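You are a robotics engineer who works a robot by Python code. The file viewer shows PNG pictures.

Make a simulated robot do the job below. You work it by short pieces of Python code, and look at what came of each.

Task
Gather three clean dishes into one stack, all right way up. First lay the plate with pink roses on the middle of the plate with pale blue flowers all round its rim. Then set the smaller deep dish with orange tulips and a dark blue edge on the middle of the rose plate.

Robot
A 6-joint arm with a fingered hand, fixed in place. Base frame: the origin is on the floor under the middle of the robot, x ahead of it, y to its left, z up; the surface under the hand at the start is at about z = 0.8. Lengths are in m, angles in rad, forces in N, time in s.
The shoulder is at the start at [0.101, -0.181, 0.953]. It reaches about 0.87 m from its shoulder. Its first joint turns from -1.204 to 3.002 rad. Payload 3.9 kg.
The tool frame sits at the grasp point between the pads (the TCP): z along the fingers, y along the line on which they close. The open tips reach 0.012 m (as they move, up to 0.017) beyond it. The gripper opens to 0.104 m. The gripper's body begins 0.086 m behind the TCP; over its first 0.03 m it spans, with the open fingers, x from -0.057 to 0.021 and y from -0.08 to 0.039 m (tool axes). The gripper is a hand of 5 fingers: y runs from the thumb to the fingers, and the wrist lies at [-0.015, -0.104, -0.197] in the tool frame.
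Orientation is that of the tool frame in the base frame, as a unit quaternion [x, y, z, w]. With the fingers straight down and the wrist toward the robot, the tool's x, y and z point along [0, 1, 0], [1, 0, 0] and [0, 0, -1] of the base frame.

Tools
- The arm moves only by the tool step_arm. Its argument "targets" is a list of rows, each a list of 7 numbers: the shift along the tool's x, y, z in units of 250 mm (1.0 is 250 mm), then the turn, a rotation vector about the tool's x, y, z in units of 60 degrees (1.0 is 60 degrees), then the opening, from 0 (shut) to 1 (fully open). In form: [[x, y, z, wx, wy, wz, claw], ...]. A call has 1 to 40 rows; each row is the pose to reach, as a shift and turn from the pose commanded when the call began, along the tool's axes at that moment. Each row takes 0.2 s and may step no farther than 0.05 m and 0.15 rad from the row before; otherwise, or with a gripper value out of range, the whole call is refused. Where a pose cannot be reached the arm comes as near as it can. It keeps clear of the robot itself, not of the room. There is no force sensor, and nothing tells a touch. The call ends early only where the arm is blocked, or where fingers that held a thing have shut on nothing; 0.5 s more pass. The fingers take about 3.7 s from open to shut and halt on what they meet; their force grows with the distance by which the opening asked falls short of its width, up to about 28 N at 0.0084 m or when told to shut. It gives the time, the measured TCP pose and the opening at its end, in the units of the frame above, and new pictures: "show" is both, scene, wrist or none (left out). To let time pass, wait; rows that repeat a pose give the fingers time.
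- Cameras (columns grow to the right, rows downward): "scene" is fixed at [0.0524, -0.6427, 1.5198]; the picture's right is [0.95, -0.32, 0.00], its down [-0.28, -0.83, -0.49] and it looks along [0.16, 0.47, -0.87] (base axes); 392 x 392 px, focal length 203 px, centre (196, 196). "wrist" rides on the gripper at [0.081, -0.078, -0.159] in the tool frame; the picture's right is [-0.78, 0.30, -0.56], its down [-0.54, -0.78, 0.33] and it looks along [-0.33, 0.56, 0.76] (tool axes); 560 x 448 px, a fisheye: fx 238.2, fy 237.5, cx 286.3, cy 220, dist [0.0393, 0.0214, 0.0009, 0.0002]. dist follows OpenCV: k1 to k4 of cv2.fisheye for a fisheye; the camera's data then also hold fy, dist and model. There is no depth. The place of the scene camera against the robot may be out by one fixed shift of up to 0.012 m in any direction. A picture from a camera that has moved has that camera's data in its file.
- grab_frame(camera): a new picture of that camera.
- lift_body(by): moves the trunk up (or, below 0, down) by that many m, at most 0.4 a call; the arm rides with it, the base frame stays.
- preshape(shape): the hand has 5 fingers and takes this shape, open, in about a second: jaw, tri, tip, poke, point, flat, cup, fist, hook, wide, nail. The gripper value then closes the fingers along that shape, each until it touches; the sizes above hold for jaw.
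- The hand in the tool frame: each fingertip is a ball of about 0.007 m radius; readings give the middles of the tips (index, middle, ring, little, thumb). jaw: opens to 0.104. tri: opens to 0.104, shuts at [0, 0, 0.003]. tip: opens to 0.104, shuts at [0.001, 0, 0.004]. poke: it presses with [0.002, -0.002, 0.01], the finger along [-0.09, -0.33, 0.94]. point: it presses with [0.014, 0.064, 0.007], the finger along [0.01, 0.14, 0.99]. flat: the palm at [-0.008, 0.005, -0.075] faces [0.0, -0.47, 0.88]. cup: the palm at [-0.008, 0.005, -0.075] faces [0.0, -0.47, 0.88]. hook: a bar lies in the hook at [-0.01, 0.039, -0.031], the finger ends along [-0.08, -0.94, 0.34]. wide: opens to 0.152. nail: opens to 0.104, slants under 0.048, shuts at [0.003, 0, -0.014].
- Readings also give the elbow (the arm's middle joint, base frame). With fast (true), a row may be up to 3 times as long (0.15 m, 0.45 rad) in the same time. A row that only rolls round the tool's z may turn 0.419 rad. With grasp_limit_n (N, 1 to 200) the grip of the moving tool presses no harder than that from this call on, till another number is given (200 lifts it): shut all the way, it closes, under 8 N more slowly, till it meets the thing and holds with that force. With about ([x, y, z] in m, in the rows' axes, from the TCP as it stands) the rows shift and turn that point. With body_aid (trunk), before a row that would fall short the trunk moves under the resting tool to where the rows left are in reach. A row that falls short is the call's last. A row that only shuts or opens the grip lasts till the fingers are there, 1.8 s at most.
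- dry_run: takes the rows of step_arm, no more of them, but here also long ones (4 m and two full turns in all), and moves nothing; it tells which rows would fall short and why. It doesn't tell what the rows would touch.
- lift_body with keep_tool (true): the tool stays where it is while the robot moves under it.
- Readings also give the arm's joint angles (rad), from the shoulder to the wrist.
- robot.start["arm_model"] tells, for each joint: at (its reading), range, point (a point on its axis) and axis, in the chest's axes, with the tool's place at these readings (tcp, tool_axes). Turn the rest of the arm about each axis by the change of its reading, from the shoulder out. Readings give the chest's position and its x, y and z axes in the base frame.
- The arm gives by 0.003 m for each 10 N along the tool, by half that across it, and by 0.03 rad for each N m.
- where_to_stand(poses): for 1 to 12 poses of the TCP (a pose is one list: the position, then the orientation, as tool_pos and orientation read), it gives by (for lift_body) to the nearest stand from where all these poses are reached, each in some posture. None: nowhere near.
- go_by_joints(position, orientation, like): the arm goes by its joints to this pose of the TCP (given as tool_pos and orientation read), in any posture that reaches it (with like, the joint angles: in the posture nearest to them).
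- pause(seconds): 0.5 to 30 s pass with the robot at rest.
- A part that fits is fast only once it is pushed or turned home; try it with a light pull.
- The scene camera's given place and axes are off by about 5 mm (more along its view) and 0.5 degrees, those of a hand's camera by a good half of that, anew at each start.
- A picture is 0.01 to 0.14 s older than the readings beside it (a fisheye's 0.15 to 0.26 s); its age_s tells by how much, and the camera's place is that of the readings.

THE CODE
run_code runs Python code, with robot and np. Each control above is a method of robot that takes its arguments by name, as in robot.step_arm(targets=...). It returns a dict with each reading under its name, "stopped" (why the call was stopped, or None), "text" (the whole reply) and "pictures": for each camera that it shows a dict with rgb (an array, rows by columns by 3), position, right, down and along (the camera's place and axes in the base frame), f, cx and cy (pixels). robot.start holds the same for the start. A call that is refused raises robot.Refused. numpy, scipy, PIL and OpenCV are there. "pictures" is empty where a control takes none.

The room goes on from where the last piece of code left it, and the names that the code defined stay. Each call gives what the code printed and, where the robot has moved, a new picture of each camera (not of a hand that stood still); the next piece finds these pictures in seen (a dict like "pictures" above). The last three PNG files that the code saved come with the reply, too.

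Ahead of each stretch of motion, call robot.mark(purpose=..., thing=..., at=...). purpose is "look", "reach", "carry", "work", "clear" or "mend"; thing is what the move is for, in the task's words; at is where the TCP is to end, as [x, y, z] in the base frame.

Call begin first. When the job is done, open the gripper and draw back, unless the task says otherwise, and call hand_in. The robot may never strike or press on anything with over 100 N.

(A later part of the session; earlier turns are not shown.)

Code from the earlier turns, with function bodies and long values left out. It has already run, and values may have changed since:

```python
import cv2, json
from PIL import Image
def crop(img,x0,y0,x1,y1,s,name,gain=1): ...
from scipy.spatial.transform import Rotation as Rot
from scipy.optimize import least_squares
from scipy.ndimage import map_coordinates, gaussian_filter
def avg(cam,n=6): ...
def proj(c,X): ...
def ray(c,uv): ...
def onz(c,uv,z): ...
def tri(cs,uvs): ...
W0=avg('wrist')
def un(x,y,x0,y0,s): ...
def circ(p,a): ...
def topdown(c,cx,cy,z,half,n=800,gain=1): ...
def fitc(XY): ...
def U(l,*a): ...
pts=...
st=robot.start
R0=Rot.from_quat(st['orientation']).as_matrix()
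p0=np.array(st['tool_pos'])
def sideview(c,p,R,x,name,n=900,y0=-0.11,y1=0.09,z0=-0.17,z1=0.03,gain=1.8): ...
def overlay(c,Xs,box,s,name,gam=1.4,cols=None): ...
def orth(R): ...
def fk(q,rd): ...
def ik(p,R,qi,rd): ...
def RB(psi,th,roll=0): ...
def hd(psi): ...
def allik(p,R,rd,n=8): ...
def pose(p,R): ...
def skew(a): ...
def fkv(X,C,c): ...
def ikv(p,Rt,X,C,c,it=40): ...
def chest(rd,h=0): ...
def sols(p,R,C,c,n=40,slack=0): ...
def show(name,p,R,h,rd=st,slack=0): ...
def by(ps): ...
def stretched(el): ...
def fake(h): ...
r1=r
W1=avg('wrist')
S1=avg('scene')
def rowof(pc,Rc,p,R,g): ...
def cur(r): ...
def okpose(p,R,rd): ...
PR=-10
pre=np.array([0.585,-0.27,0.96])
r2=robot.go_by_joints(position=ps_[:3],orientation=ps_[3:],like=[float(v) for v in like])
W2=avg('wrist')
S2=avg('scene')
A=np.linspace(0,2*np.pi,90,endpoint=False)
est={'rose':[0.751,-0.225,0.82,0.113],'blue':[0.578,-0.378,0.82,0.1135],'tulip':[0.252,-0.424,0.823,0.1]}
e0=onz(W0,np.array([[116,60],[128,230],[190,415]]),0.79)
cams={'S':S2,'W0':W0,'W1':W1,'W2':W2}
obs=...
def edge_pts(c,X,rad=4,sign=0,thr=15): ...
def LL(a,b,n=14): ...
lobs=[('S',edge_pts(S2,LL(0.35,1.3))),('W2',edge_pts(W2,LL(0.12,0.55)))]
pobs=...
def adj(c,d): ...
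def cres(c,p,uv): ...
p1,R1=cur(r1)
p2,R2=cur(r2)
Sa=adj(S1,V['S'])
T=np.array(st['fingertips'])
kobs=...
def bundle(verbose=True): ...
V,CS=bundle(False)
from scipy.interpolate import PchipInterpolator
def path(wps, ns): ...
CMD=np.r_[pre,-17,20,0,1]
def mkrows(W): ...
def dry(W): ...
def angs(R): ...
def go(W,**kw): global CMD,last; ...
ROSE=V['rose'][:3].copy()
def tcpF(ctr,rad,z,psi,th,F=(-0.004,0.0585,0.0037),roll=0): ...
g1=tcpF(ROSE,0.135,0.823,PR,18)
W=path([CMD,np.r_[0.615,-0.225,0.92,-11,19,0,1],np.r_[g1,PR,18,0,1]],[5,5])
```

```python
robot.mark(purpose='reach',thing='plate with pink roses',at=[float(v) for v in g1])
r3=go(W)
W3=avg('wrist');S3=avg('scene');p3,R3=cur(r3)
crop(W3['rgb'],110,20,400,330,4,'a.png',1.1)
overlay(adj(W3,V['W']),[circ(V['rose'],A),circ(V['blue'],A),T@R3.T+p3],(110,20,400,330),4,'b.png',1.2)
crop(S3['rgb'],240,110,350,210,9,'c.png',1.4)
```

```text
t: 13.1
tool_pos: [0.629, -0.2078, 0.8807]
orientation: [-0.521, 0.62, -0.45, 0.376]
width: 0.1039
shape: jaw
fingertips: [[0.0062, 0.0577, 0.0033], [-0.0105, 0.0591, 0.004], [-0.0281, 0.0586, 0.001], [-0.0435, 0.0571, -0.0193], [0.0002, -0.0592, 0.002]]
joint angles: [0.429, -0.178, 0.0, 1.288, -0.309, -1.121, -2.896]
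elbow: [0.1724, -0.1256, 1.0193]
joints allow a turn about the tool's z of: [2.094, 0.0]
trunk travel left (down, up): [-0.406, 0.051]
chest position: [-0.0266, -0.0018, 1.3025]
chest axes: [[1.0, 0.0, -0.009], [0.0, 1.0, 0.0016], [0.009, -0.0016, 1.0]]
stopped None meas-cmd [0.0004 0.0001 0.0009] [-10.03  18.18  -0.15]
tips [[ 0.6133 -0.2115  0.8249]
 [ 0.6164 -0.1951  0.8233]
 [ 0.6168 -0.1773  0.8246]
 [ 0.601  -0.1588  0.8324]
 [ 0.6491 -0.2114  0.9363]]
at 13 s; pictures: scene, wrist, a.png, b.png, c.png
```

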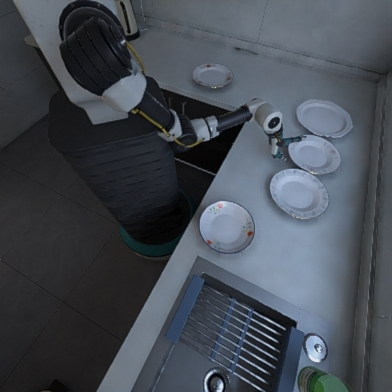

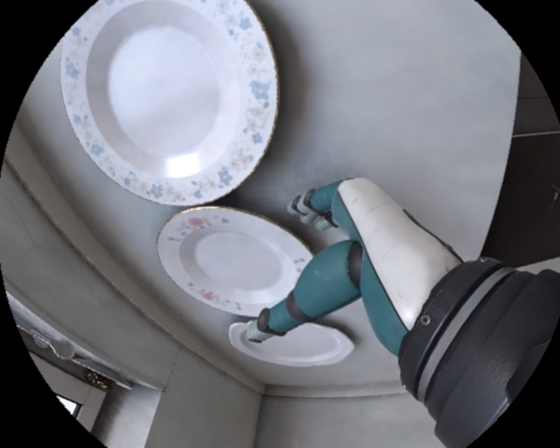

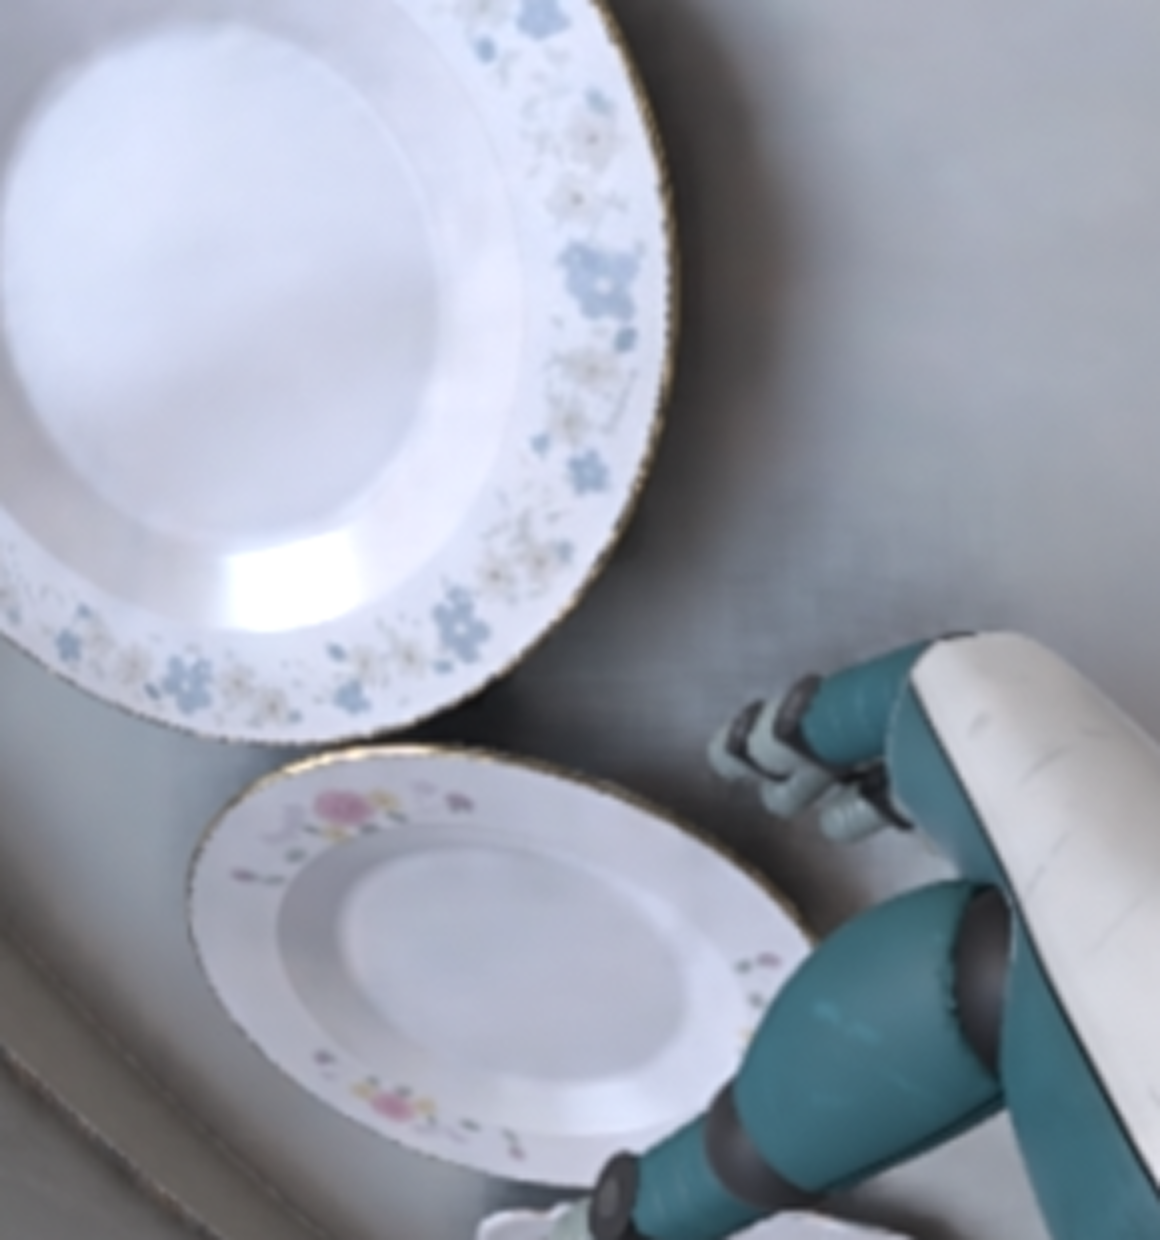

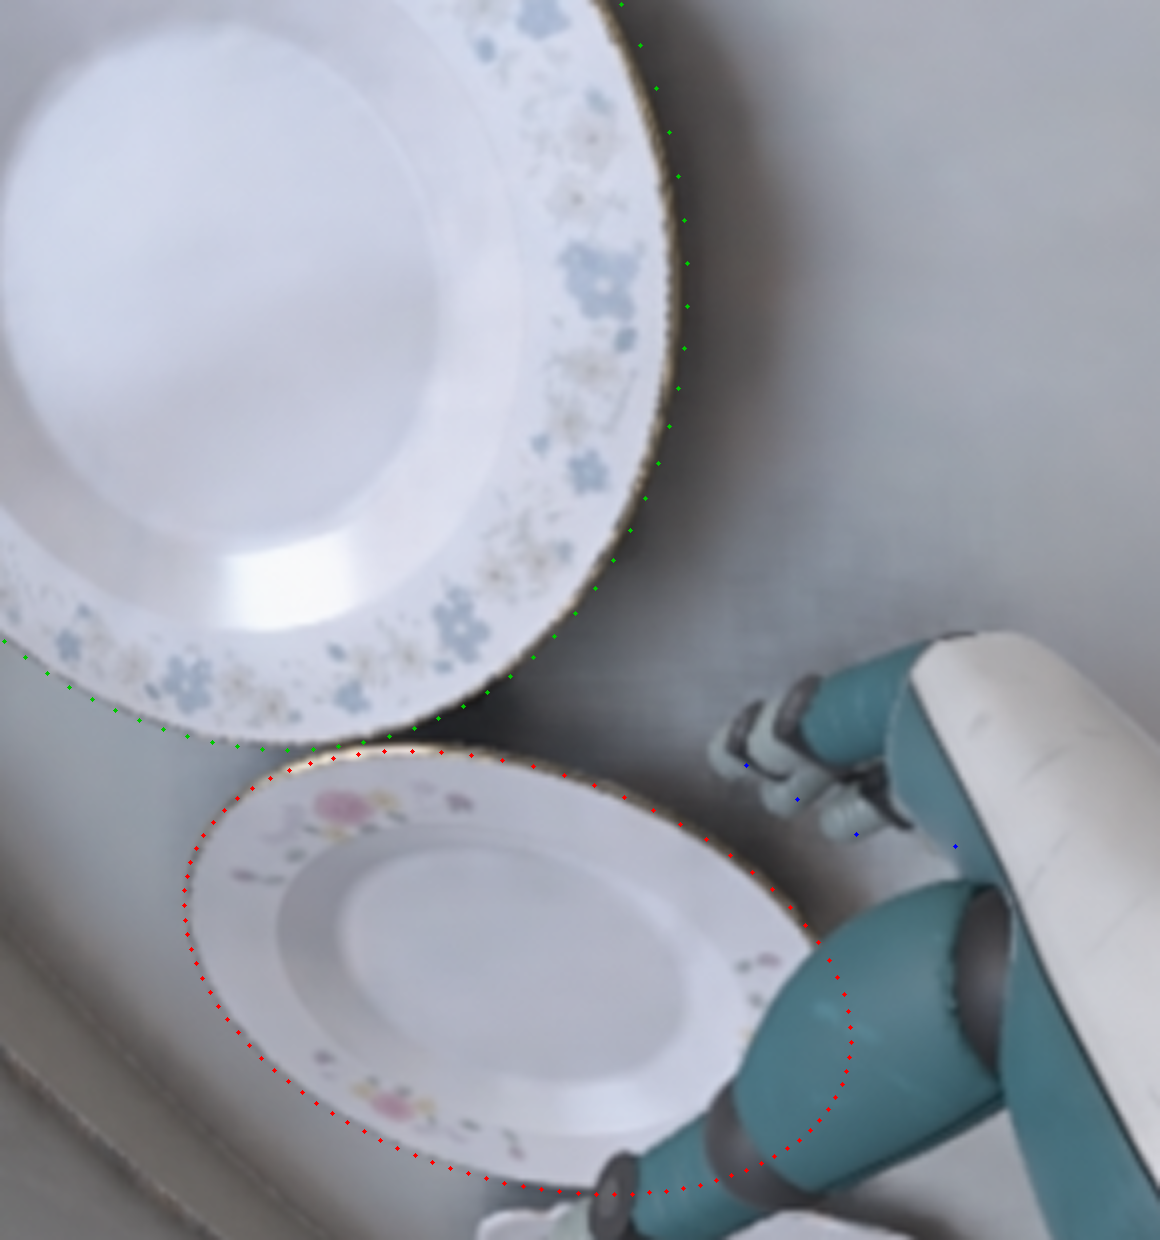

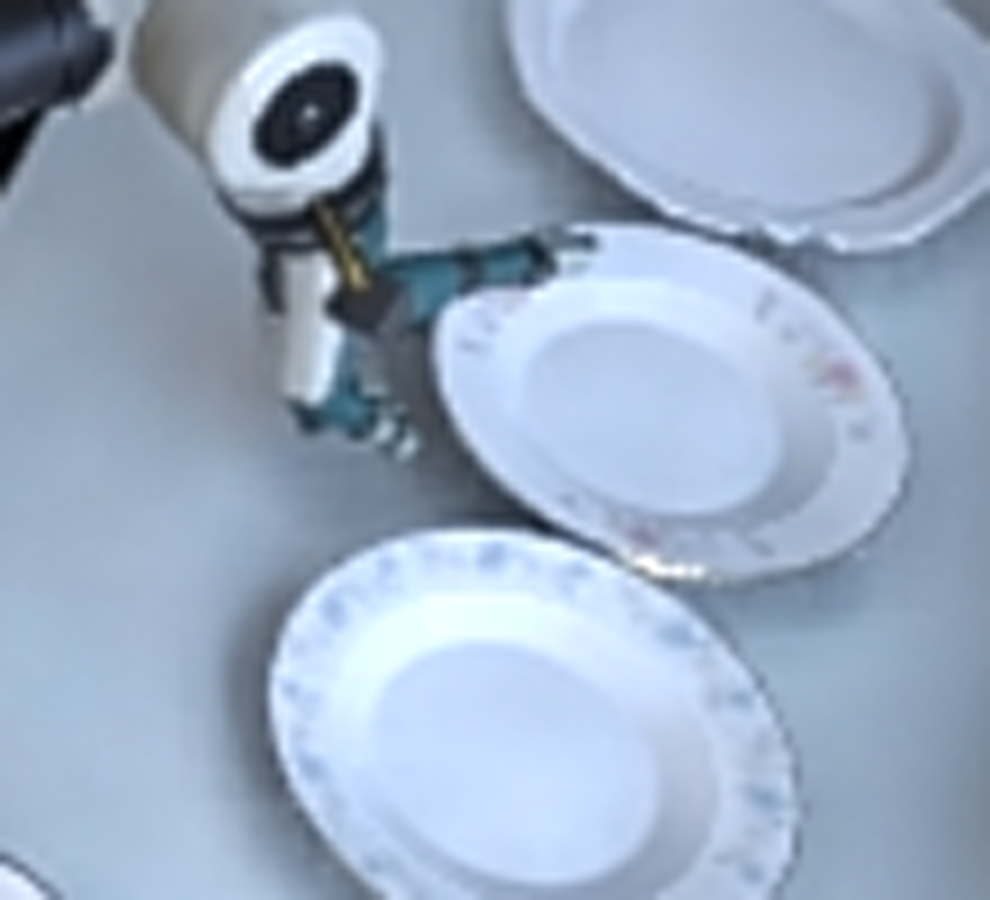

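```python
cams['W3']=W3
B3=(110,20,4);B2=(125,40,4)
obs+=[('W3','blue',U([(607,0),(655,130),(679,290),(655,465),(590,595),(490,690),(380,738),(270,745),(150,720),(50,668)],*B3),0.8),
('W3','rose',U([(188,900),(215,822),(290,765),(400,743),(530,757),(650,800),(750,862),(810,930),(215,1000),(290,1082),(400,1147),(520,1183)],*B3),0.8),
('W3','blue_in',U([(3,260),(40,125),(130,45),(220,22),(350,100),(440,300),(400,460),(260,540),(120,500),(35,400)],*B3),1.2),
('W3','blue_mid',U([(522,290),(480,130),(480,500),(380,605),(260,632),(130,606),(20,530)],*B3),1),
('W3','rose_in',U([(342,935),(375,870),(460,845),(580,865),(660,920),(690,1000),(650,1065),(560,1083),(450,1060),(375,1005)],*B3),1),
('W3','rose_mid',U([(277,930),(310,868),(390,832),(470,825),(570,843),(320,1020),(420,1090),(570,1135),(660,1125)],*B3),1)]
for k,u in {'r2':(393,1107),'r3':(342,806),'b1':(462,625),'b2':(187,684),'b6':(601,284)}.items(): pobs[k].append(('W3',un(*u,*B3)))
for i,(a,b) in enumerate([((596,756),(460,801)),((418,831),(243,876)),((471,975),(323,1057)),((686,521),(589,471)),((652,503),(541,444)),((708,435),(626,339)),((599,251),(486,49)),((503,656),(337,652)),((515,686),(350,697)),((282,667),(68,645)),((353,696),(153,691)),((681,286),(598,100))]):
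    pobs['c%d'%i]=[('W2',un(*a,*B2)),('W3',un(*b,*B3))]
lobs.append(('W3',edge_pts(W3,LL(0.15,0.42),rad=7)))
kobs.append(('S',T[[0]]@R3.T+p3,U([(404,447)],240,110,9),0.8))
V,CS=bundle(True)
def tex(c,cx,cy,z,half,n=200):
    g=np.linspace(half,-half,n);X,Y=np.meshgrid(cx+g,cy+g,indexing='ij')
    uv=proj(c,np.c_[X.ravel(),Y.ravel(),np.full(n*n,z)])
    im=np.log(map_coordinates(c['rgb'].mean(2),[uv[:,1],uv[:,0]],order=1).reshape(n,n)+1)
    return (gaussian_filter(im,3)-gaussian_filter(im,12))[25:-25,25:-25]
W3b=adj(avg('wrist',20),V['W']+V['W3'])
for cx,cy in [(0.455,-0.17),(0.47,-0.2)]:
    print([(round(z,3),round(float(np.corrcoef(tex(CS['W2'],cx,cy,z,0.05).ravel(),tex(W3b,cx,cy,z,0.05).ravel())[0,1]),2)) for z in np.arange(0.786,0.816,0.002).tolist()])
im=np.hstack([tex(CS['W2'],0.47,-0.19,0.8,0.12,480),tex(W3b,0.47,-0.19,0.8,0.12,480)])
Image.fromarray(np.clip(128+im*12000,0,255).astype(np.uint8)).save('a.png')
```

```text
rms 0.6352359943234224 3.7805754741093063
S [ 0.0023 -0.0054  0.0086 -0.0052  0.0062 -0.0138] [0.0017 0.0024 0.0018 0.0033 0.0018 0.0037]
W [-0.001   0.     -0.0059  0.0038  0.0044 -0.0002] [0.001  0.0009 0.0019 0.0022 0.0022 0.0033]
line [0.3442 0.7886 0.7959] [0.0016 0.0038 0.003 ]
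W0 [-0.0001 -0.0001 -0.     -0.0012  0.0013  0.0009] [0.0007 0.0007 0.0006 0.0022 0.002  0.0018]
W1 [-0.     -0.0001 -0.0002  0.0047 -0.0007 -0.0007] [0.0007 0.0007 0.0007 0.0024 0.0017 0.0016]
W2 [-0.0006 -0.0004  0.0026  0.0003 -0.0005 -0.001 ] [0.0008 0.0007 0.0017 0.0017 0.0017 0.0017]
W3 [ 0.0009  0.0008 -0.0021 -0.0006  0.0006  0.0007] [0.0009 0.0008 0.0019 0.0018 0.0017 0.0018]
rose [ 0.7488 -0.2242  0.8277  0.1133] [0.0026 0.001  0.0025 0.0007]
rose_in [0.8096 0.0624] [0.0026 0.0006]
rose_mid [0.8207 0.0809] [0.0025 0.0007]
blue [ 0.5783 -0.3765  0.8246  0.1149] [0.0017 0.0007 0.0022 0.0006]
blue_in [0.8065 0.062 ] [0.0024 0.0005]
blue_mid [0.8186 0.0833] [0.0024 0.0005]
tulip [ 0.2504 -0.4223  0.8299  0.1002] [0.0014 0.0013 0.0032 0.0006]
tulip_in [0.8089 0.0554] [0.0039 0.0006]
sink [ 0.1209 -0.4838  0.797 ] [0.0017 0.0019 0.003 ]
t1 [ 0.2593 -0.3351  0.82  ] [0.0015 0.0013 0.0044]
t2 [ 0.3193 -0.4727  0.8225] [0.0017 0.0016 0.0035]
t3 [ 0.1705 -0.457   0.821 ] [0.0015 0.0018 0.0036]
r1 [ 0.7156 -0.1357  0.8246] [0.0045 0.002  0.0044]
r2 [ 0.8408 -0.2403  0.824 ] [0.0043 0.0013 0.0032]
r3 [ 0.6897 -0.2961  0.8234] [0.0034 0.0008 0.0035]
b1 [ 0.6152 -0.2847  0.8243] [0.0025 0.0008 0.0033]
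b2 [ 0.6703 -0.348   0.8262] [0.0026 0.0009 0.0028]
b3 [ 0.6565 -0.4321  0.8261] [0.0028 0.0012 0.0031]
b4 [ 0.5032 -0.4412  0.8251] [0.0017 0.0013 0.003 ]
b5 [ 0.4795 -0.3594  0.8225] [0.0016 0.0009 0.003 ]
b6 [ 0.5309 -0.2891  0.8201] [0.0017 0.0008 0.0029]
b7 [ 0.5816 -0.4743  0.8243] [0.0021 0.0014 0.003 ]
c0 [ 0.6671 -0.2667  0.824 ] [0.0045 0.0009 0.0049]
c1 [ 0.7369 -0.3194  0.8259] [0.0049 0.0011 0.0041]
c2 [ 0.825  -0.274   0.8243] [0.0077 0.0012 0.0049]
c3 [ 0.566  -0.2741  0.8245] [0.0025 0.0008 0.0046]
c4 [ 0.5665 -0.2857  0.8216] [0.0024 0.0008 0.0045]
c5 [ 0.537  -0.2796  0.826 ] [0.0019 0.0008 0.0041]
c6 [ 0.4999 -0.3284  0.8217] [0.0015 0.0009 0.0032]
c7 [ 0.6406 -0.3113  0.8223] [0.0033 0.0009 0.004 ]
c8 [ 0.6484 -0.3036  0.8264] [0.0035 0.0008 0.004 ]
c9 [ 0.6781 -0.3871  0.8262] [0.0033 0.0015 0.0035]
c10 [ 0.6798 -0.3585  0.8253] [0.0035 0.0013 0.0036]
c11 [ 0.4992 -0.3041  0.8276] [0.0015 0.0008 0.0034]
[(0.786, 0.3), (0.788, 0.34), (0.79, 0.38), (0.792, 0.42), (0.794, 0.45), (0.796, 0.48), (0.798, 0.5), (0.8, 0.52), (0.802, 0.53), (0.804, 0.53), (0.806, 0.53), (0.808, 0.52), (0.81, 0.51), (0.812, 0.49), (0.814, 0.47)]
[(0.786, 0.42), (0.788, 0.44), (0.79, 0.46), (0.792, 0.48), (0.794, 0.5), (0.796, 0.51), (0.798, 0.53), (0.8, 0.54), (0.802, 0.55), (0.804, 0.55), (0.806, 0.55), (0.808, 0.54), (0.81, 0.52), (0.812, 0.5), (0.814, 0.46)]
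at 13 s; pictures: a.png
```

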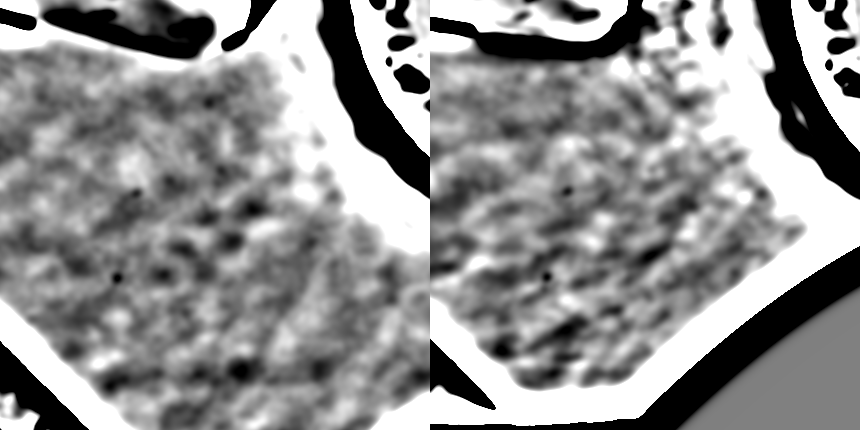

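```python
f1=robot.grab_frame(camera='wrist');w=f1['pictures']['wrist']
print(f1.keys(),w['age_s'],W3['age_s'],w['position'],W3['position'],p3+R3@np.array([0.081,-0.078,-0.159]))
print(W2['position'],p2+R2@np.array([0.081,-0.078,-0.159]),W0['position'],p0+R0@np.array([0.081,-0.078,-0.159]))
print(cv2.phaseCorrelate(W3['rgb'].mean(2)[20:220,150:290],W3b['rgb'].mean(2)[20:220,150:290]))
print('fk-meas',[fk(r['joint angles'],r)[0]-np.array(r['tool_pos']) for r in (st,r1,r2,r3)])
def speck(c,X,rad=4):
    u=proj(c,X)[0];g=c['rgb'].mean(2);d=gaussian_filter(g,0.8)-gaussian_filter(g,2.5)
    s=np.linspace(-rad,rad,81);a,b=np.meshgrid(u[0]+s,u[1]+s);v=map_coordinates(d,[b.ravel(),a.ravel()],order=3);i=v.argmin()
    return np.array([a.ravel()[i],b.ravel()[i]]),v[i]
for (u,v) in [(118,278),(137,193),(209,102)]:
    X=np.array([0.47+0.12-(v+25)*0.24/479,-0.19+0.12-(u+25)*0.24/479,0.8])
    o=[speck(c,X,3) for c in (CS['W2'],W3b,CS['W0'])]
    print(o);print(tri([CS['W2'],W3b],[o[0][0],o[1][0]]),tri([W2,W3],[o[0][0],o[1][0]]))
```

```text
dict_keys(['stopped', 'text', 'taken', 'pictures']) 0.233 0.233 [ 0.4905 -0.2659  1.0025] [ 0.4905 -0.2659  1.0025] [ 0.4902 -0.2652  1.0046]
[ 0.4437 -0.3103  1.0875] [ 0.4413 -0.3121  1.0878] [ 0.1904 -0.2769  1.2193] [ 0.1905 -0.2765  1.2208]
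((0.003010935511696289, -0.0019107401166280624), 1.00024384959912)
fk-meas [array([-0.0005,  0.0045,  0.0009]), array([-0.0023,  0.0026,  0.0029]), array([-0.0001,  0.0019,  0.0007]), array([-0.0017,  0.002 , -0.0005])]
[(array([432.5057, 123.8391]), np.float64(-1.9143143706818764)), (array([461.8248,  97.7678]), np.float64(-2.3608145755440306)), (array([150.5098, 157.5785]), np.float64(-0.8907520084606074))]
(array([ 0.4382, -0.1398,  0.7976]), [array([0., 0.]), array([-0., -0.])]) (array([ 0.4417, -0.1312,  0.7812]), [array([-0.8, -0.6]), array([1.1, 1. ])])
[(array([409.0062, 147.3788]), np.float64(-1.4811358878665777)), (array([424.5899, 126.5985]), np.float64(-1.5674144638373844)), (array([166.8254, 146.5632]), np.float64(-0.30571424125277097))]
(array([ 0.4818, -0.1476,  0.7934]), [array([-0.2, -0.1]), array([0.2, 0.2])]) (array([ 0.4872, -0.1399,  0.7778]), [array([-1. , -0.7]), array([1.4, 1.1])])
[(array([369.3268, 163.0706]), np.float64(-1.0528425915399717)), (array([368.0357, 140.895 ]), np.float64(-0.5921590999902265)), (array([189.6373, 140.7577]), np.float64(-0.2560463963989116))]
(array([ 0.5238, -0.1892,  0.8063]), [array([0.3, 0.1]), array([-0.4, -0.1])]) (array([ 0.5285, -0.1873,  0.8009]), [array([-0.7, -0.1]), array([0.9, 0.3])])
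at 13 s; pictures: none, as the robot has not moved
```

```python
ROSE=V['rose'][:3].copy();BLUE=V['blue'][:3].copy()
g2=tcpF(ROSE,0.124,0.808,PR,16)
robot.mark(purpose='reach',thing='plate with pink roses',at=[float(v) for v in tcpF(ROSE,0.094,0.808,PR,16)])
W=path([CMD,np.r_[g2,PR,16,0,1]],[5])
r4=go(W)
W4=avg('wrist');S4=avg('scene');p4,R4=cur(r4)
print(W4['position']-(p4+R4@np.array([0.081,-0.078,-0.159])))
crop(W4['rgb'],110,20,400,330,4,'a.png',1.1)
overlay(adj(W4,V['W']),[circ(V['rose'],A),circ(V['blue'],A),T@R4.T+p4],(220,150,380,270),7,'b.png',1.4)
```

```text
t: 14.6
tool_pos: [0.6376, -0.2085, 0.8662]
orientation: [-0.513, 0.613, -0.461, 0.386]
width: 0.1033
shape: jaw
fingertips: [[0.0062, 0.0577, 0.0033], [-0.0111, 0.0584, 0.0036], [-0.0281, 0.0586, 0.001], [-0.0435, 0.0571, -0.0193], [0.0002, -0.0592, 0.002]]
joint angles: [0.44, -0.168, 0.0, 1.208, -0.316, -1.021, -2.868]
elbow: [0.1776, -0.1254, 1.0208]
joints allow a turn about the tool's z of: [2.094, -0.175]
trunk travel left (down, up): [-0.406, 0.051]
chest position: [-0.0273, -0.0016, 1.3025]
chest axes: [[1.0, 0.0, -0.0084], [0.0, 1.0, 0.0015], [0.0084, -0.0015, 1.0]]
stopped None meas-cmd [-0.0007  0.0003  0.0009] [-10.14  16.1    0.01]
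tips [[ 0.6239 -0.2123  0.8098]
 [ 0.627  -0.1953  0.8091]
 [ 0.6275 -0.1781  0.8096]
 [ 0.6114 -0.1596  0.8167]
 [ 0.6556 -0.2119  0.9225]]
[0.0011 0.0005 0.0007]
at 15 s; pictures: scene, wrist, a.png, b.png
```

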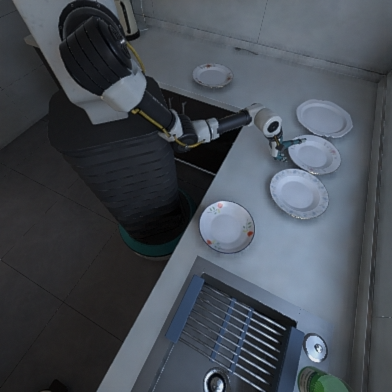

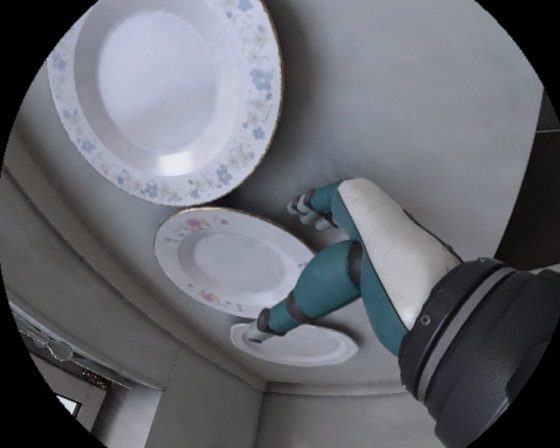

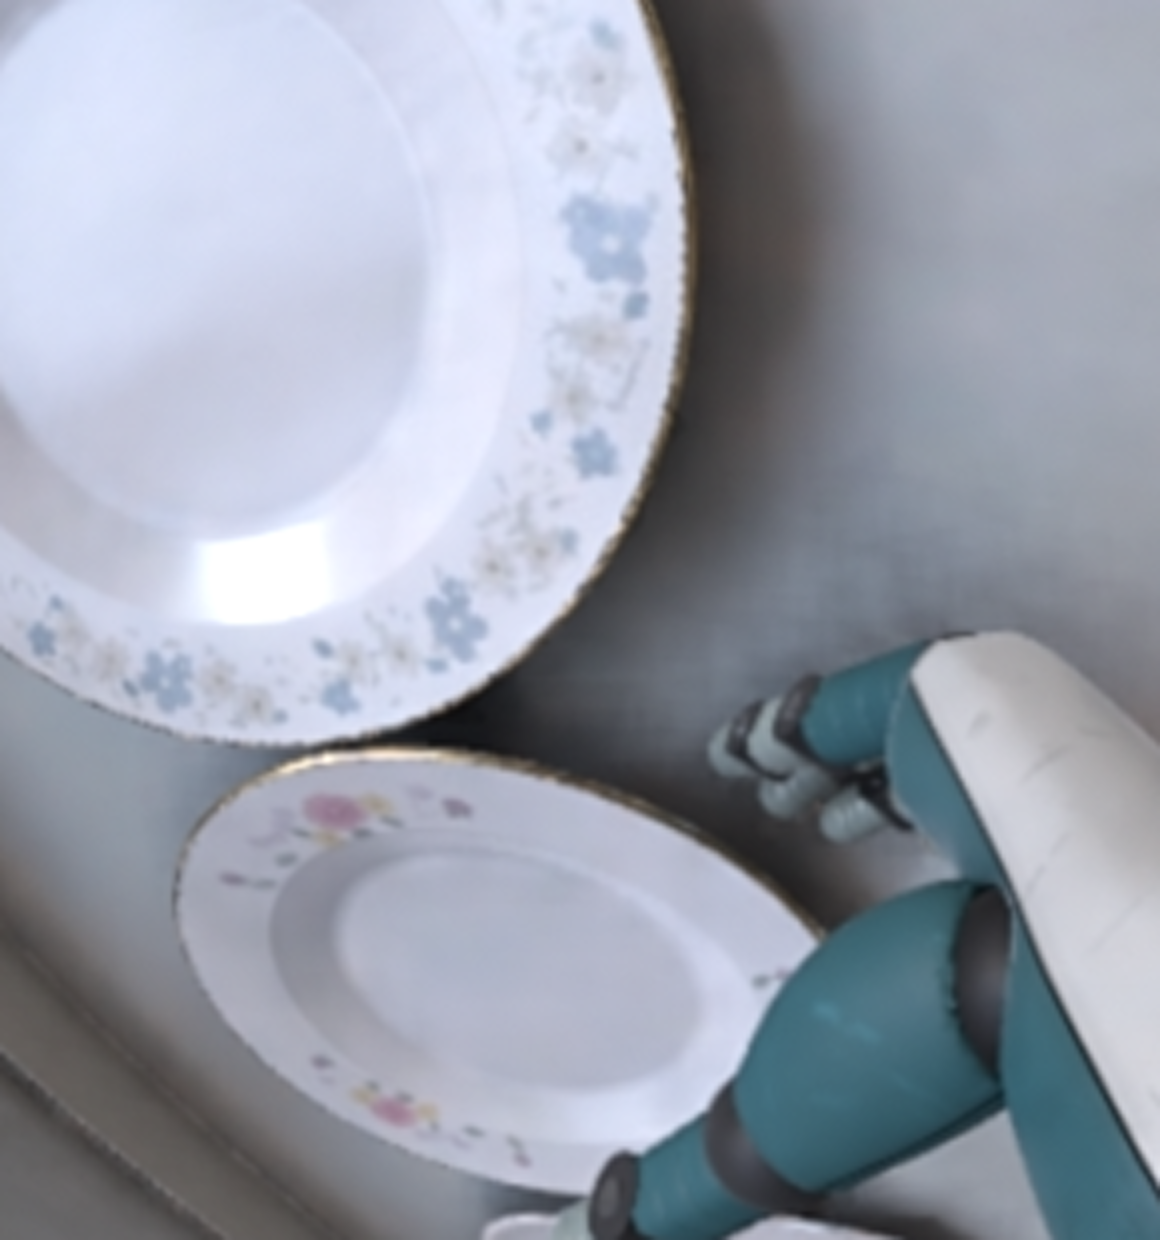

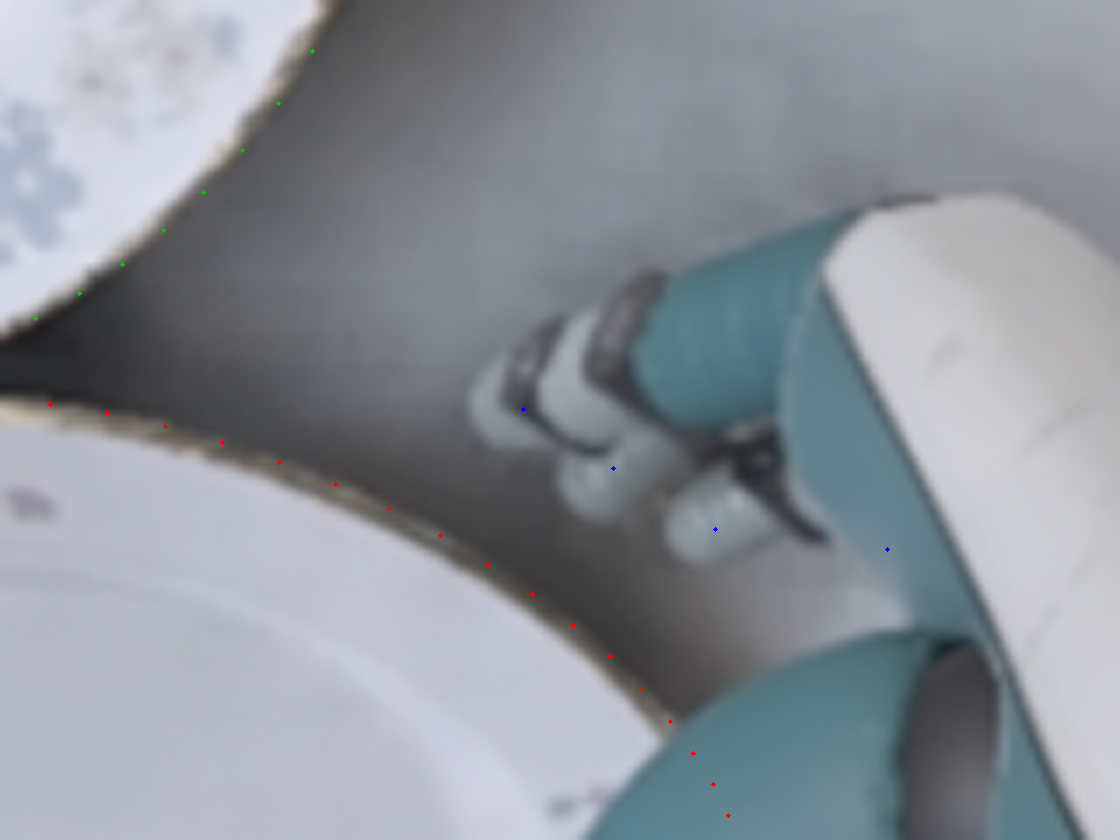

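```python
g3=tcpF(ROSE,0.092,0.8088,PR,16.5)
robot.mark(purpose='reach',thing='plate with pink roses',at=[float(v) for v in g3])
W=path([CMD,np.r_[tcpF(ROSE,0.118,0.8088,PR,16.5),PR,16.5,0,1],np.r_[g3,PR,16.5,0,1]],[2,5])
r5=go(W)
W5=avg('wrist');S5=avg('scene');p5,R5=cur(r5)
print(W5['position']-(p5+R5@np.array([0.081,-0.078,-0.159])))
overlay(adj(W5,V['W']),[circ(V['rose'],A),circ(V['blue'],A),np.array(r5['fingertips'])@R5.T+p5,np.array([V[k] for k in ['r1','r2','r3','c0','c1','b1','b2','b6']])],(110,20,400,330),4,'a.png',1.2)
overlay(adj(W5,V['W']),[circ(V['rose'],A),circ(V['blue'],A),np.array(r5['fingertips'])@R5.T+p5],(220,150,380,270),7,'b.png',1.4)
crop(S5['rgb'],240,110,350,210,9,'c.png',1.4)
```

```text
t: 16.4
tool_pos: [0.6676, -0.2146, 0.8673]
orientation: [-0.516, 0.616, -0.455, 0.383]
width: 0.104
shape: jaw
fingertips: [[0.0059, 0.0585, 0.0024], [-0.0121, 0.059, 0.0039], [-0.0281, 0.0586, 0.001], [-0.0435, 0.0571, -0.0193], [0.0002, -0.0592, 0.002]]
joint angles: [0.553, -0.14, 0.0, 1.038, -0.293, -0.977, -2.845]
elbow: [0.2069, -0.1341, 1.0413]
joints allow a turn about the tool's z of: [2.094, -1.571]
trunk travel left (down, up): [-0.406, 0.051]
chest position: [-0.027, -0.0016, 1.3028]
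chest axes: [[1.0, 0.0, -0.0082], [0.0, 1.0, 0.0015], [0.0082, -0.0015, 1.0]]
stopped None meas-cmd [-0.0027 -0.0001  0.0014] [-10.    16.99   0.13]
tips [[ 0.652  -0.2177  0.8106]
 [ 0.6564 -0.2002  0.8098]
 [ 0.6566 -0.184   0.811 ]
 [ 0.6406 -0.1655  0.8184]
 [ 0.6865 -0.2183  0.9233]]
[ 0.      0.0009 -0.0011]
at 16 s; pictures: scene, wrist, a.png, b.png, c.png
```

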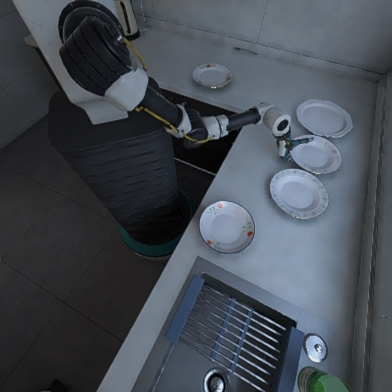

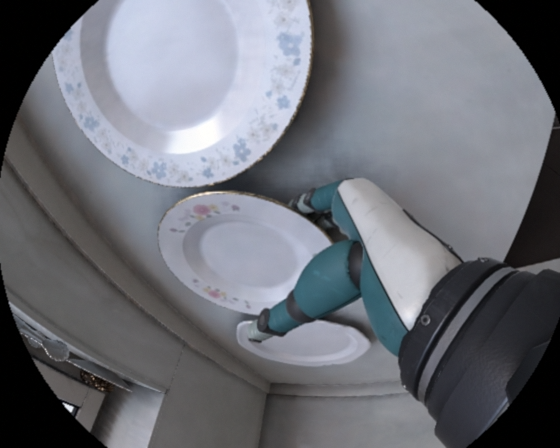

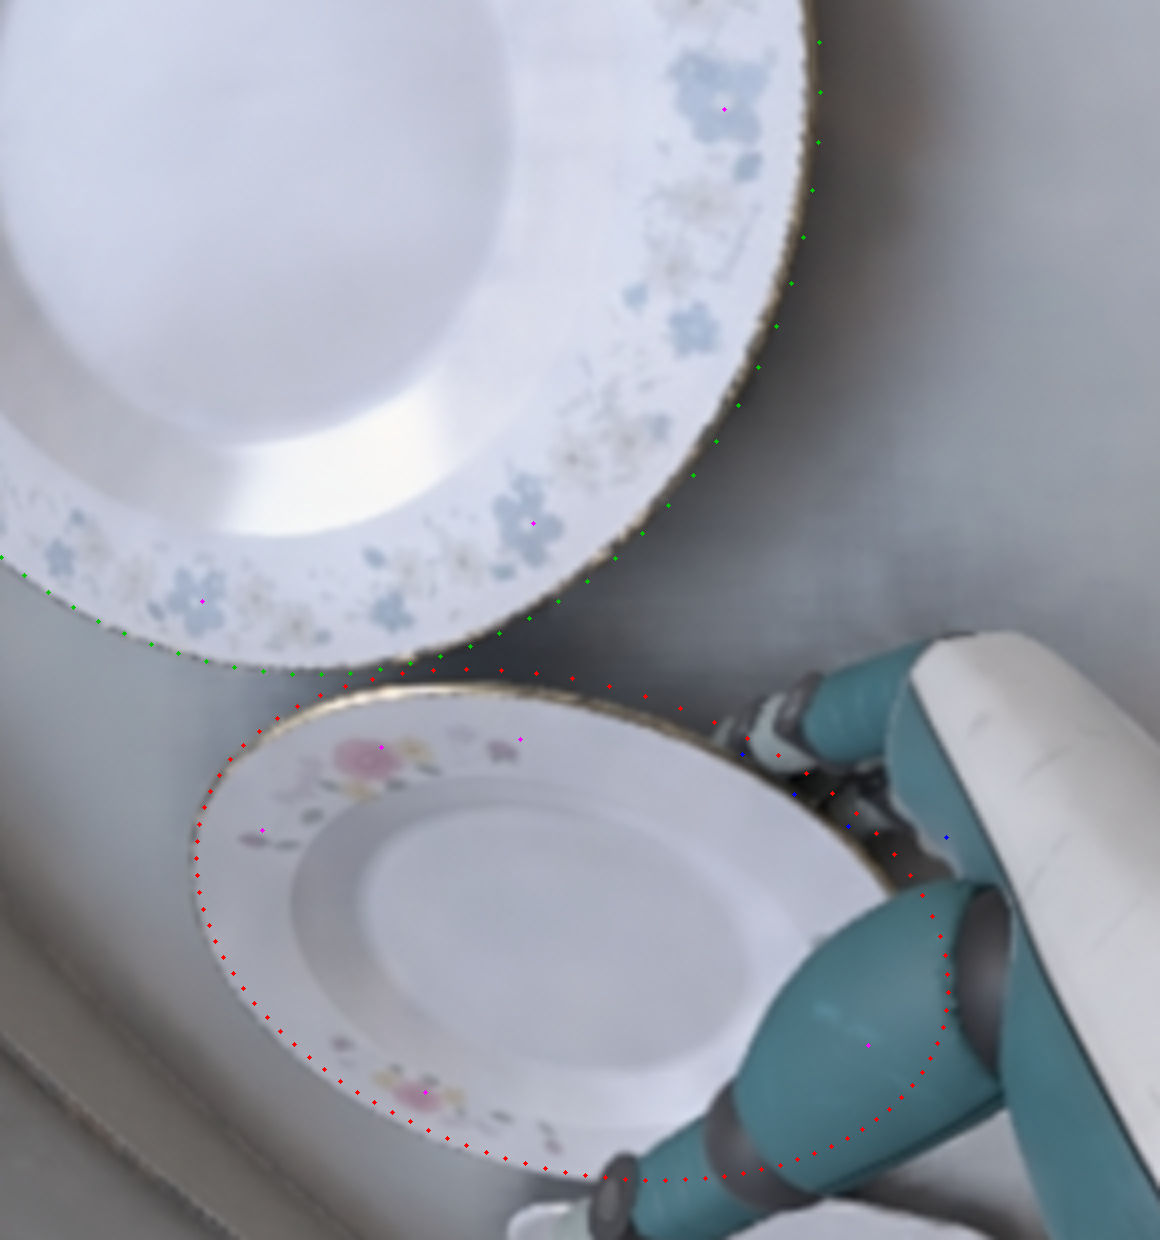

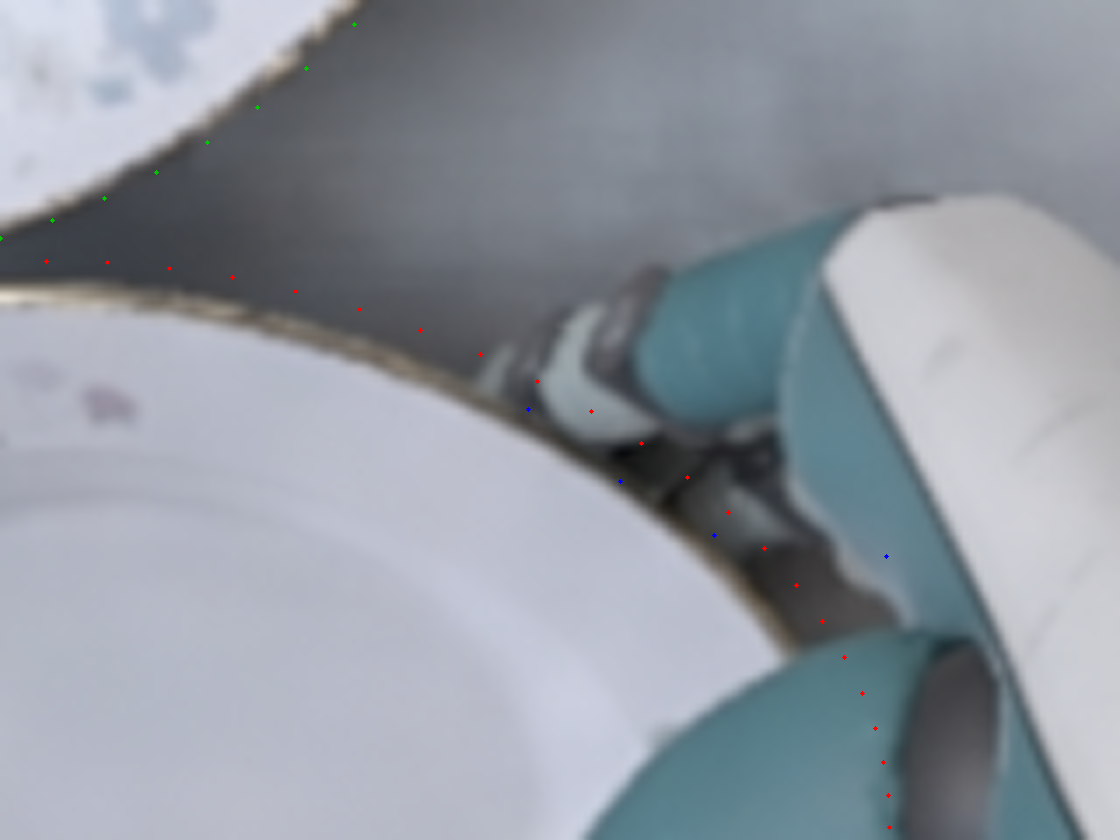

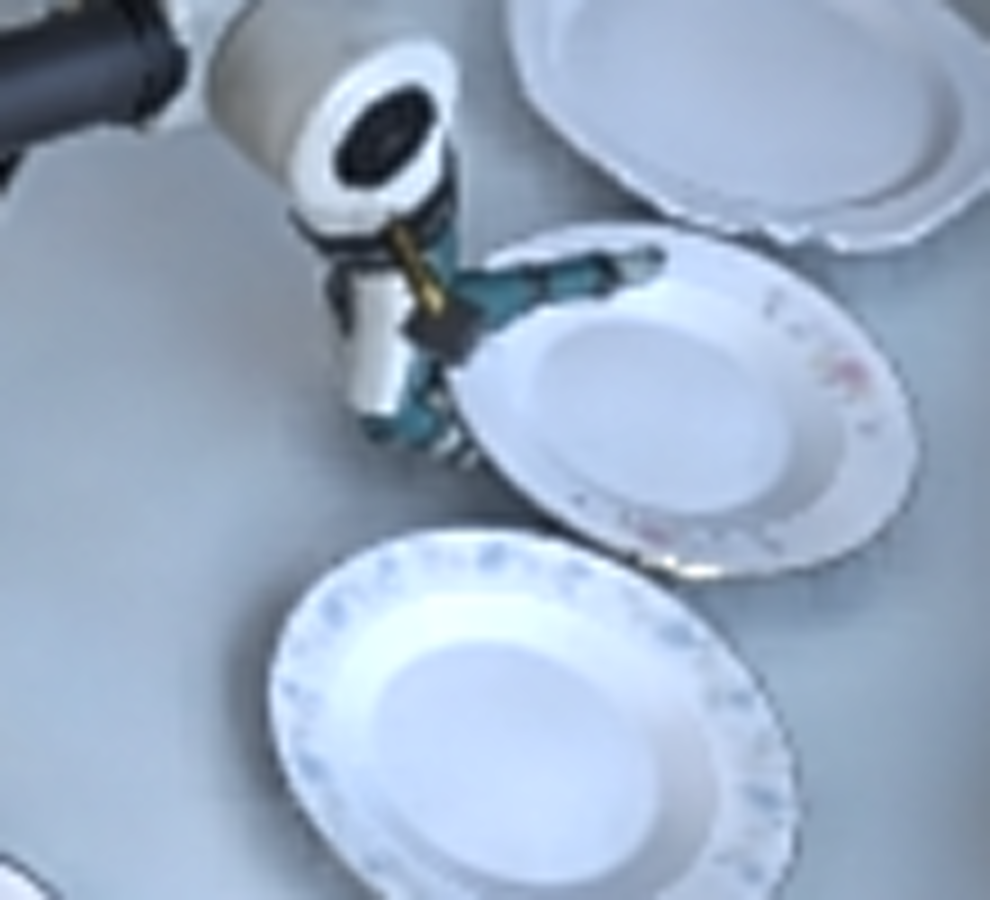

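```python
def Fg(g): return (-0.004,0.007+0.0515*g,0.0037+0.02*g*(1-g))
def wF(ctr,rad,z,psi,th,g,roll=0,gf=None): return np.r_[tcpF(ctr,rad,z,psi,th,Fg(g if gf is None else gf),roll),psi,th,roll,g]
W=[wF(ROSE,0.0917,0.811,PR,16.5,1),wF(ROSE,0.0913,0.8135,PR,16.5,0.97)]
for s in np.linspace(0,1,13)[1:]:
    W.append(wF(ROSE,0.0913-0.006*s,0.8135+0.0135*s,PR,16.5-s,0.97-0.57*s))
W=np.array(W);print(W)
robot.mark(purpose='reach',thing='plate with pink roses',at=[float(v) for v in wF(ROSE,0.08,0.836,PR,14,0.05)[:3]])
r6=go(W)
W6=avg('wrist');S6=avg('scene');p6,R6=cur(r6)
overlay(adj(W6,V['W']),[circ(V['rose'],A),circ(V['blue'],A),np.array(r6['fingertips'])@R6.T+p6],(110,80,400,350),4,'a.png',1.2)
crop(S6['rgb'],240,110,350,210,9,'c.png',1.4)
```

```text
[[  0.6706  -0.2145   0.8681 -10.      16.5      0.       1.    ]
 [  0.6701  -0.2144   0.8693 -10.      16.5      0.       0.97  ]
 [  0.669   -0.2142   0.8684 -10.      16.4167   0.       0.9225]
 [  0.668   -0.2141   0.8674 -10.      16.3333   0.       0.875 ]
 [  0.6671  -0.2139   0.8663 -10.      16.25     0.       0.8275]
 [  0.6663  -0.2138   0.8653 -10.      16.1667   0.       0.78  ]
 [  0.6656  -0.2136   0.8642 -10.      16.0833   0.       0.7325]
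 [  0.665   -0.2135   0.8631 -10.      16.       0.       0.685 ]
 [  0.6645  -0.2134   0.862  -10.      15.9167   0.       0.6375]
 [  0.6641  -0.2134   0.8608 -10.      15.8333   0.       0.59  ]
 [  0.6637  -0.2133   0.8596 -10.      15.75     0.       0.5425]
 [  0.6635  -0.2133   0.8584 -10.      15.6667   0.       0.495 ]
 [  0.6633  -0.2132   0.8571 -10.      15.5833   0.       0.4475]
 [  0.6633  -0.2132   0.8559 -10.      15.5      0.       0.4   ]]
t: 19.7
tool_pos: [0.662, -0.2125, 0.8541]
orientation: [-0.511, 0.61, -0.464, 0.389]
width: 0.0392
shape: jaw
fingertips: [[0.0061, 0.0287, 0.0038], [-0.0111, 0.0283, 0.0037], [-0.0268, 0.0289, 0.0001], [-0.0431, 0.031, -0.0119], [-0.0006, -0.0246, 0.0017]]
joint angles: [0.517, -0.143, 0.0, 1.045, -0.314, -0.927, -2.831]
elbow: [0.1987, -0.1344, 1.0299]
joints allow a turn about the tool's z of: [1.92, -1.571]
trunk travel left (down, up): [-0.406, 0.051]
chest position: [-0.0253, -0.0031, 1.3032]
chest axes: [[1.0, 0.0, -0.0091], [0.0, 1.0, 0.0017], [0.0091, -0.0017, 1.0]]
stopped None meas-cmd [-0.0013  0.0007 -0.0018] [-10.08  15.46   0.02]
tips [[ 0.657  -0.2178  0.8254]
 [ 0.66   -0.2009  0.8258]
 [ 0.6592 -0.1848  0.8262]
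 [ 0.6501 -0.1666  0.8274]
 [ 0.6702 -0.2134  0.8774]]
at 20 s; pictures: scene, wrist, a.png, c.png
```

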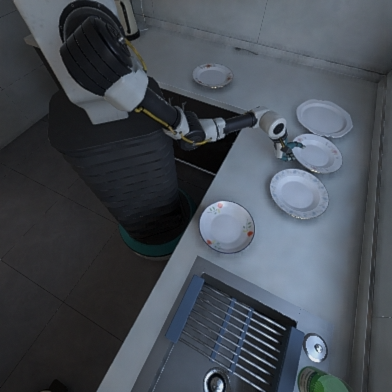

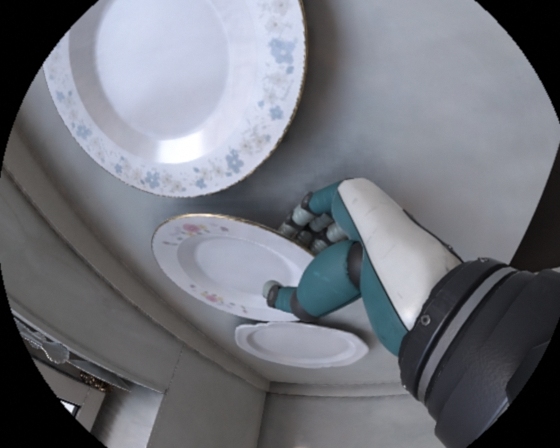

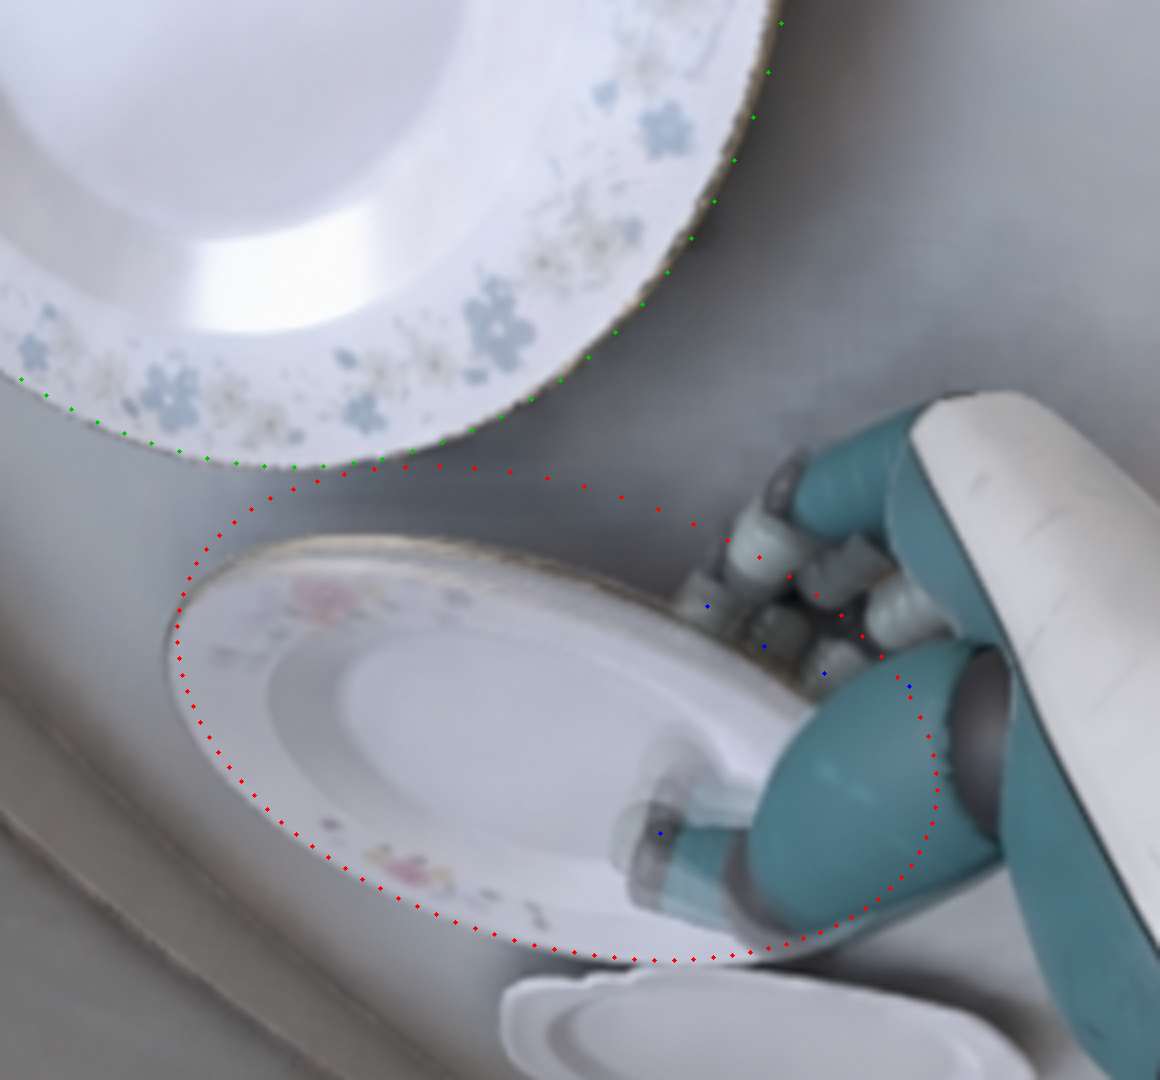

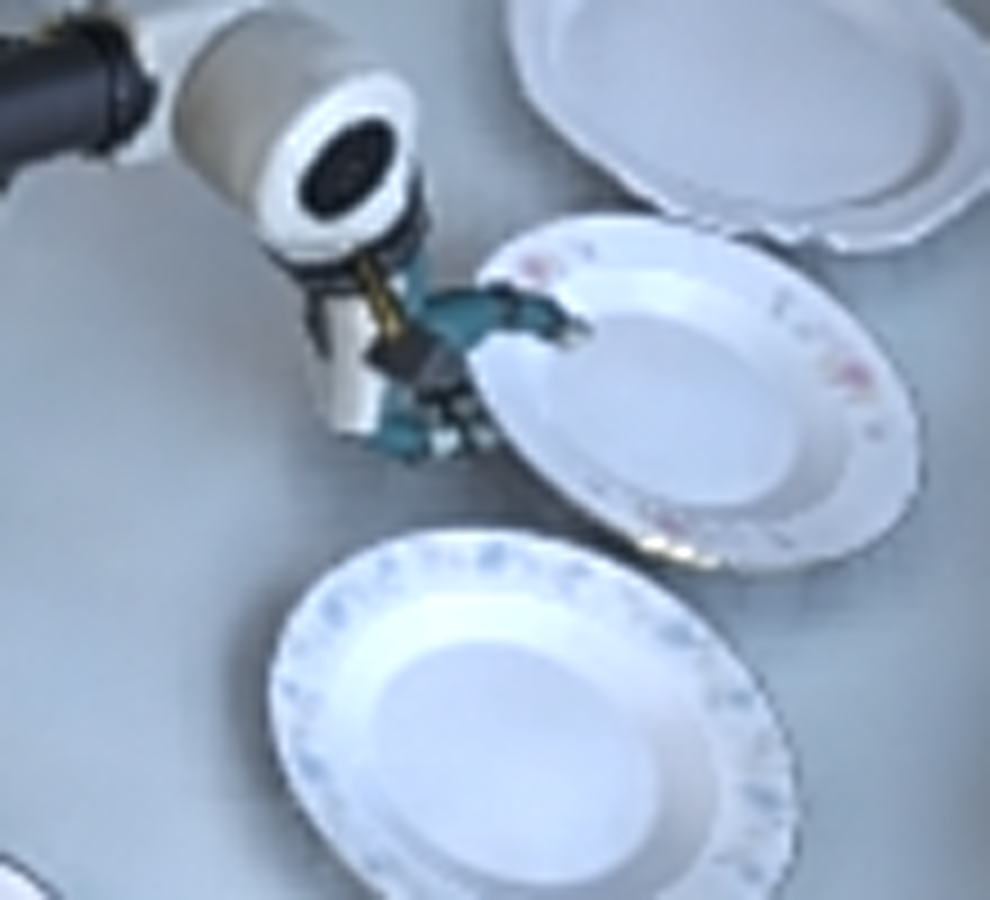

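```python
W6=avg('wrist');S6=avg('scene')
print(robot.dry_run(targets=[[0,0,0,0,0,0,0.4]])['text'])
print(W6['position']-(p6+R6@np.array([0.081,-0.078,-0.159])))
overlay(adj(W6,V['W']),[np.array(r6['fingertips'])@R6.T+p6],(140,170,380,340),5,'a.png',1.2)
crop(r6['pictures']['wrist']['rgb'] if r6['pictures'] else seen['wrist']['rgb'],140,170,380,340,5,'b.png',1.2)
```

```text
every row is in reach
fingertips at the last pose, as now bent (base frame): [[0.658, -0.218, 0.825], [0.661, -0.202, 0.827], [0.66, -0.185, 0.828], [0.652, -0.168, 0.83], [0.674, -0.215, 0.882]]
[ 0.0018 -0.0001  0.0015]
at 20 s; pictures: scene, wrist, a.png, b.png
```

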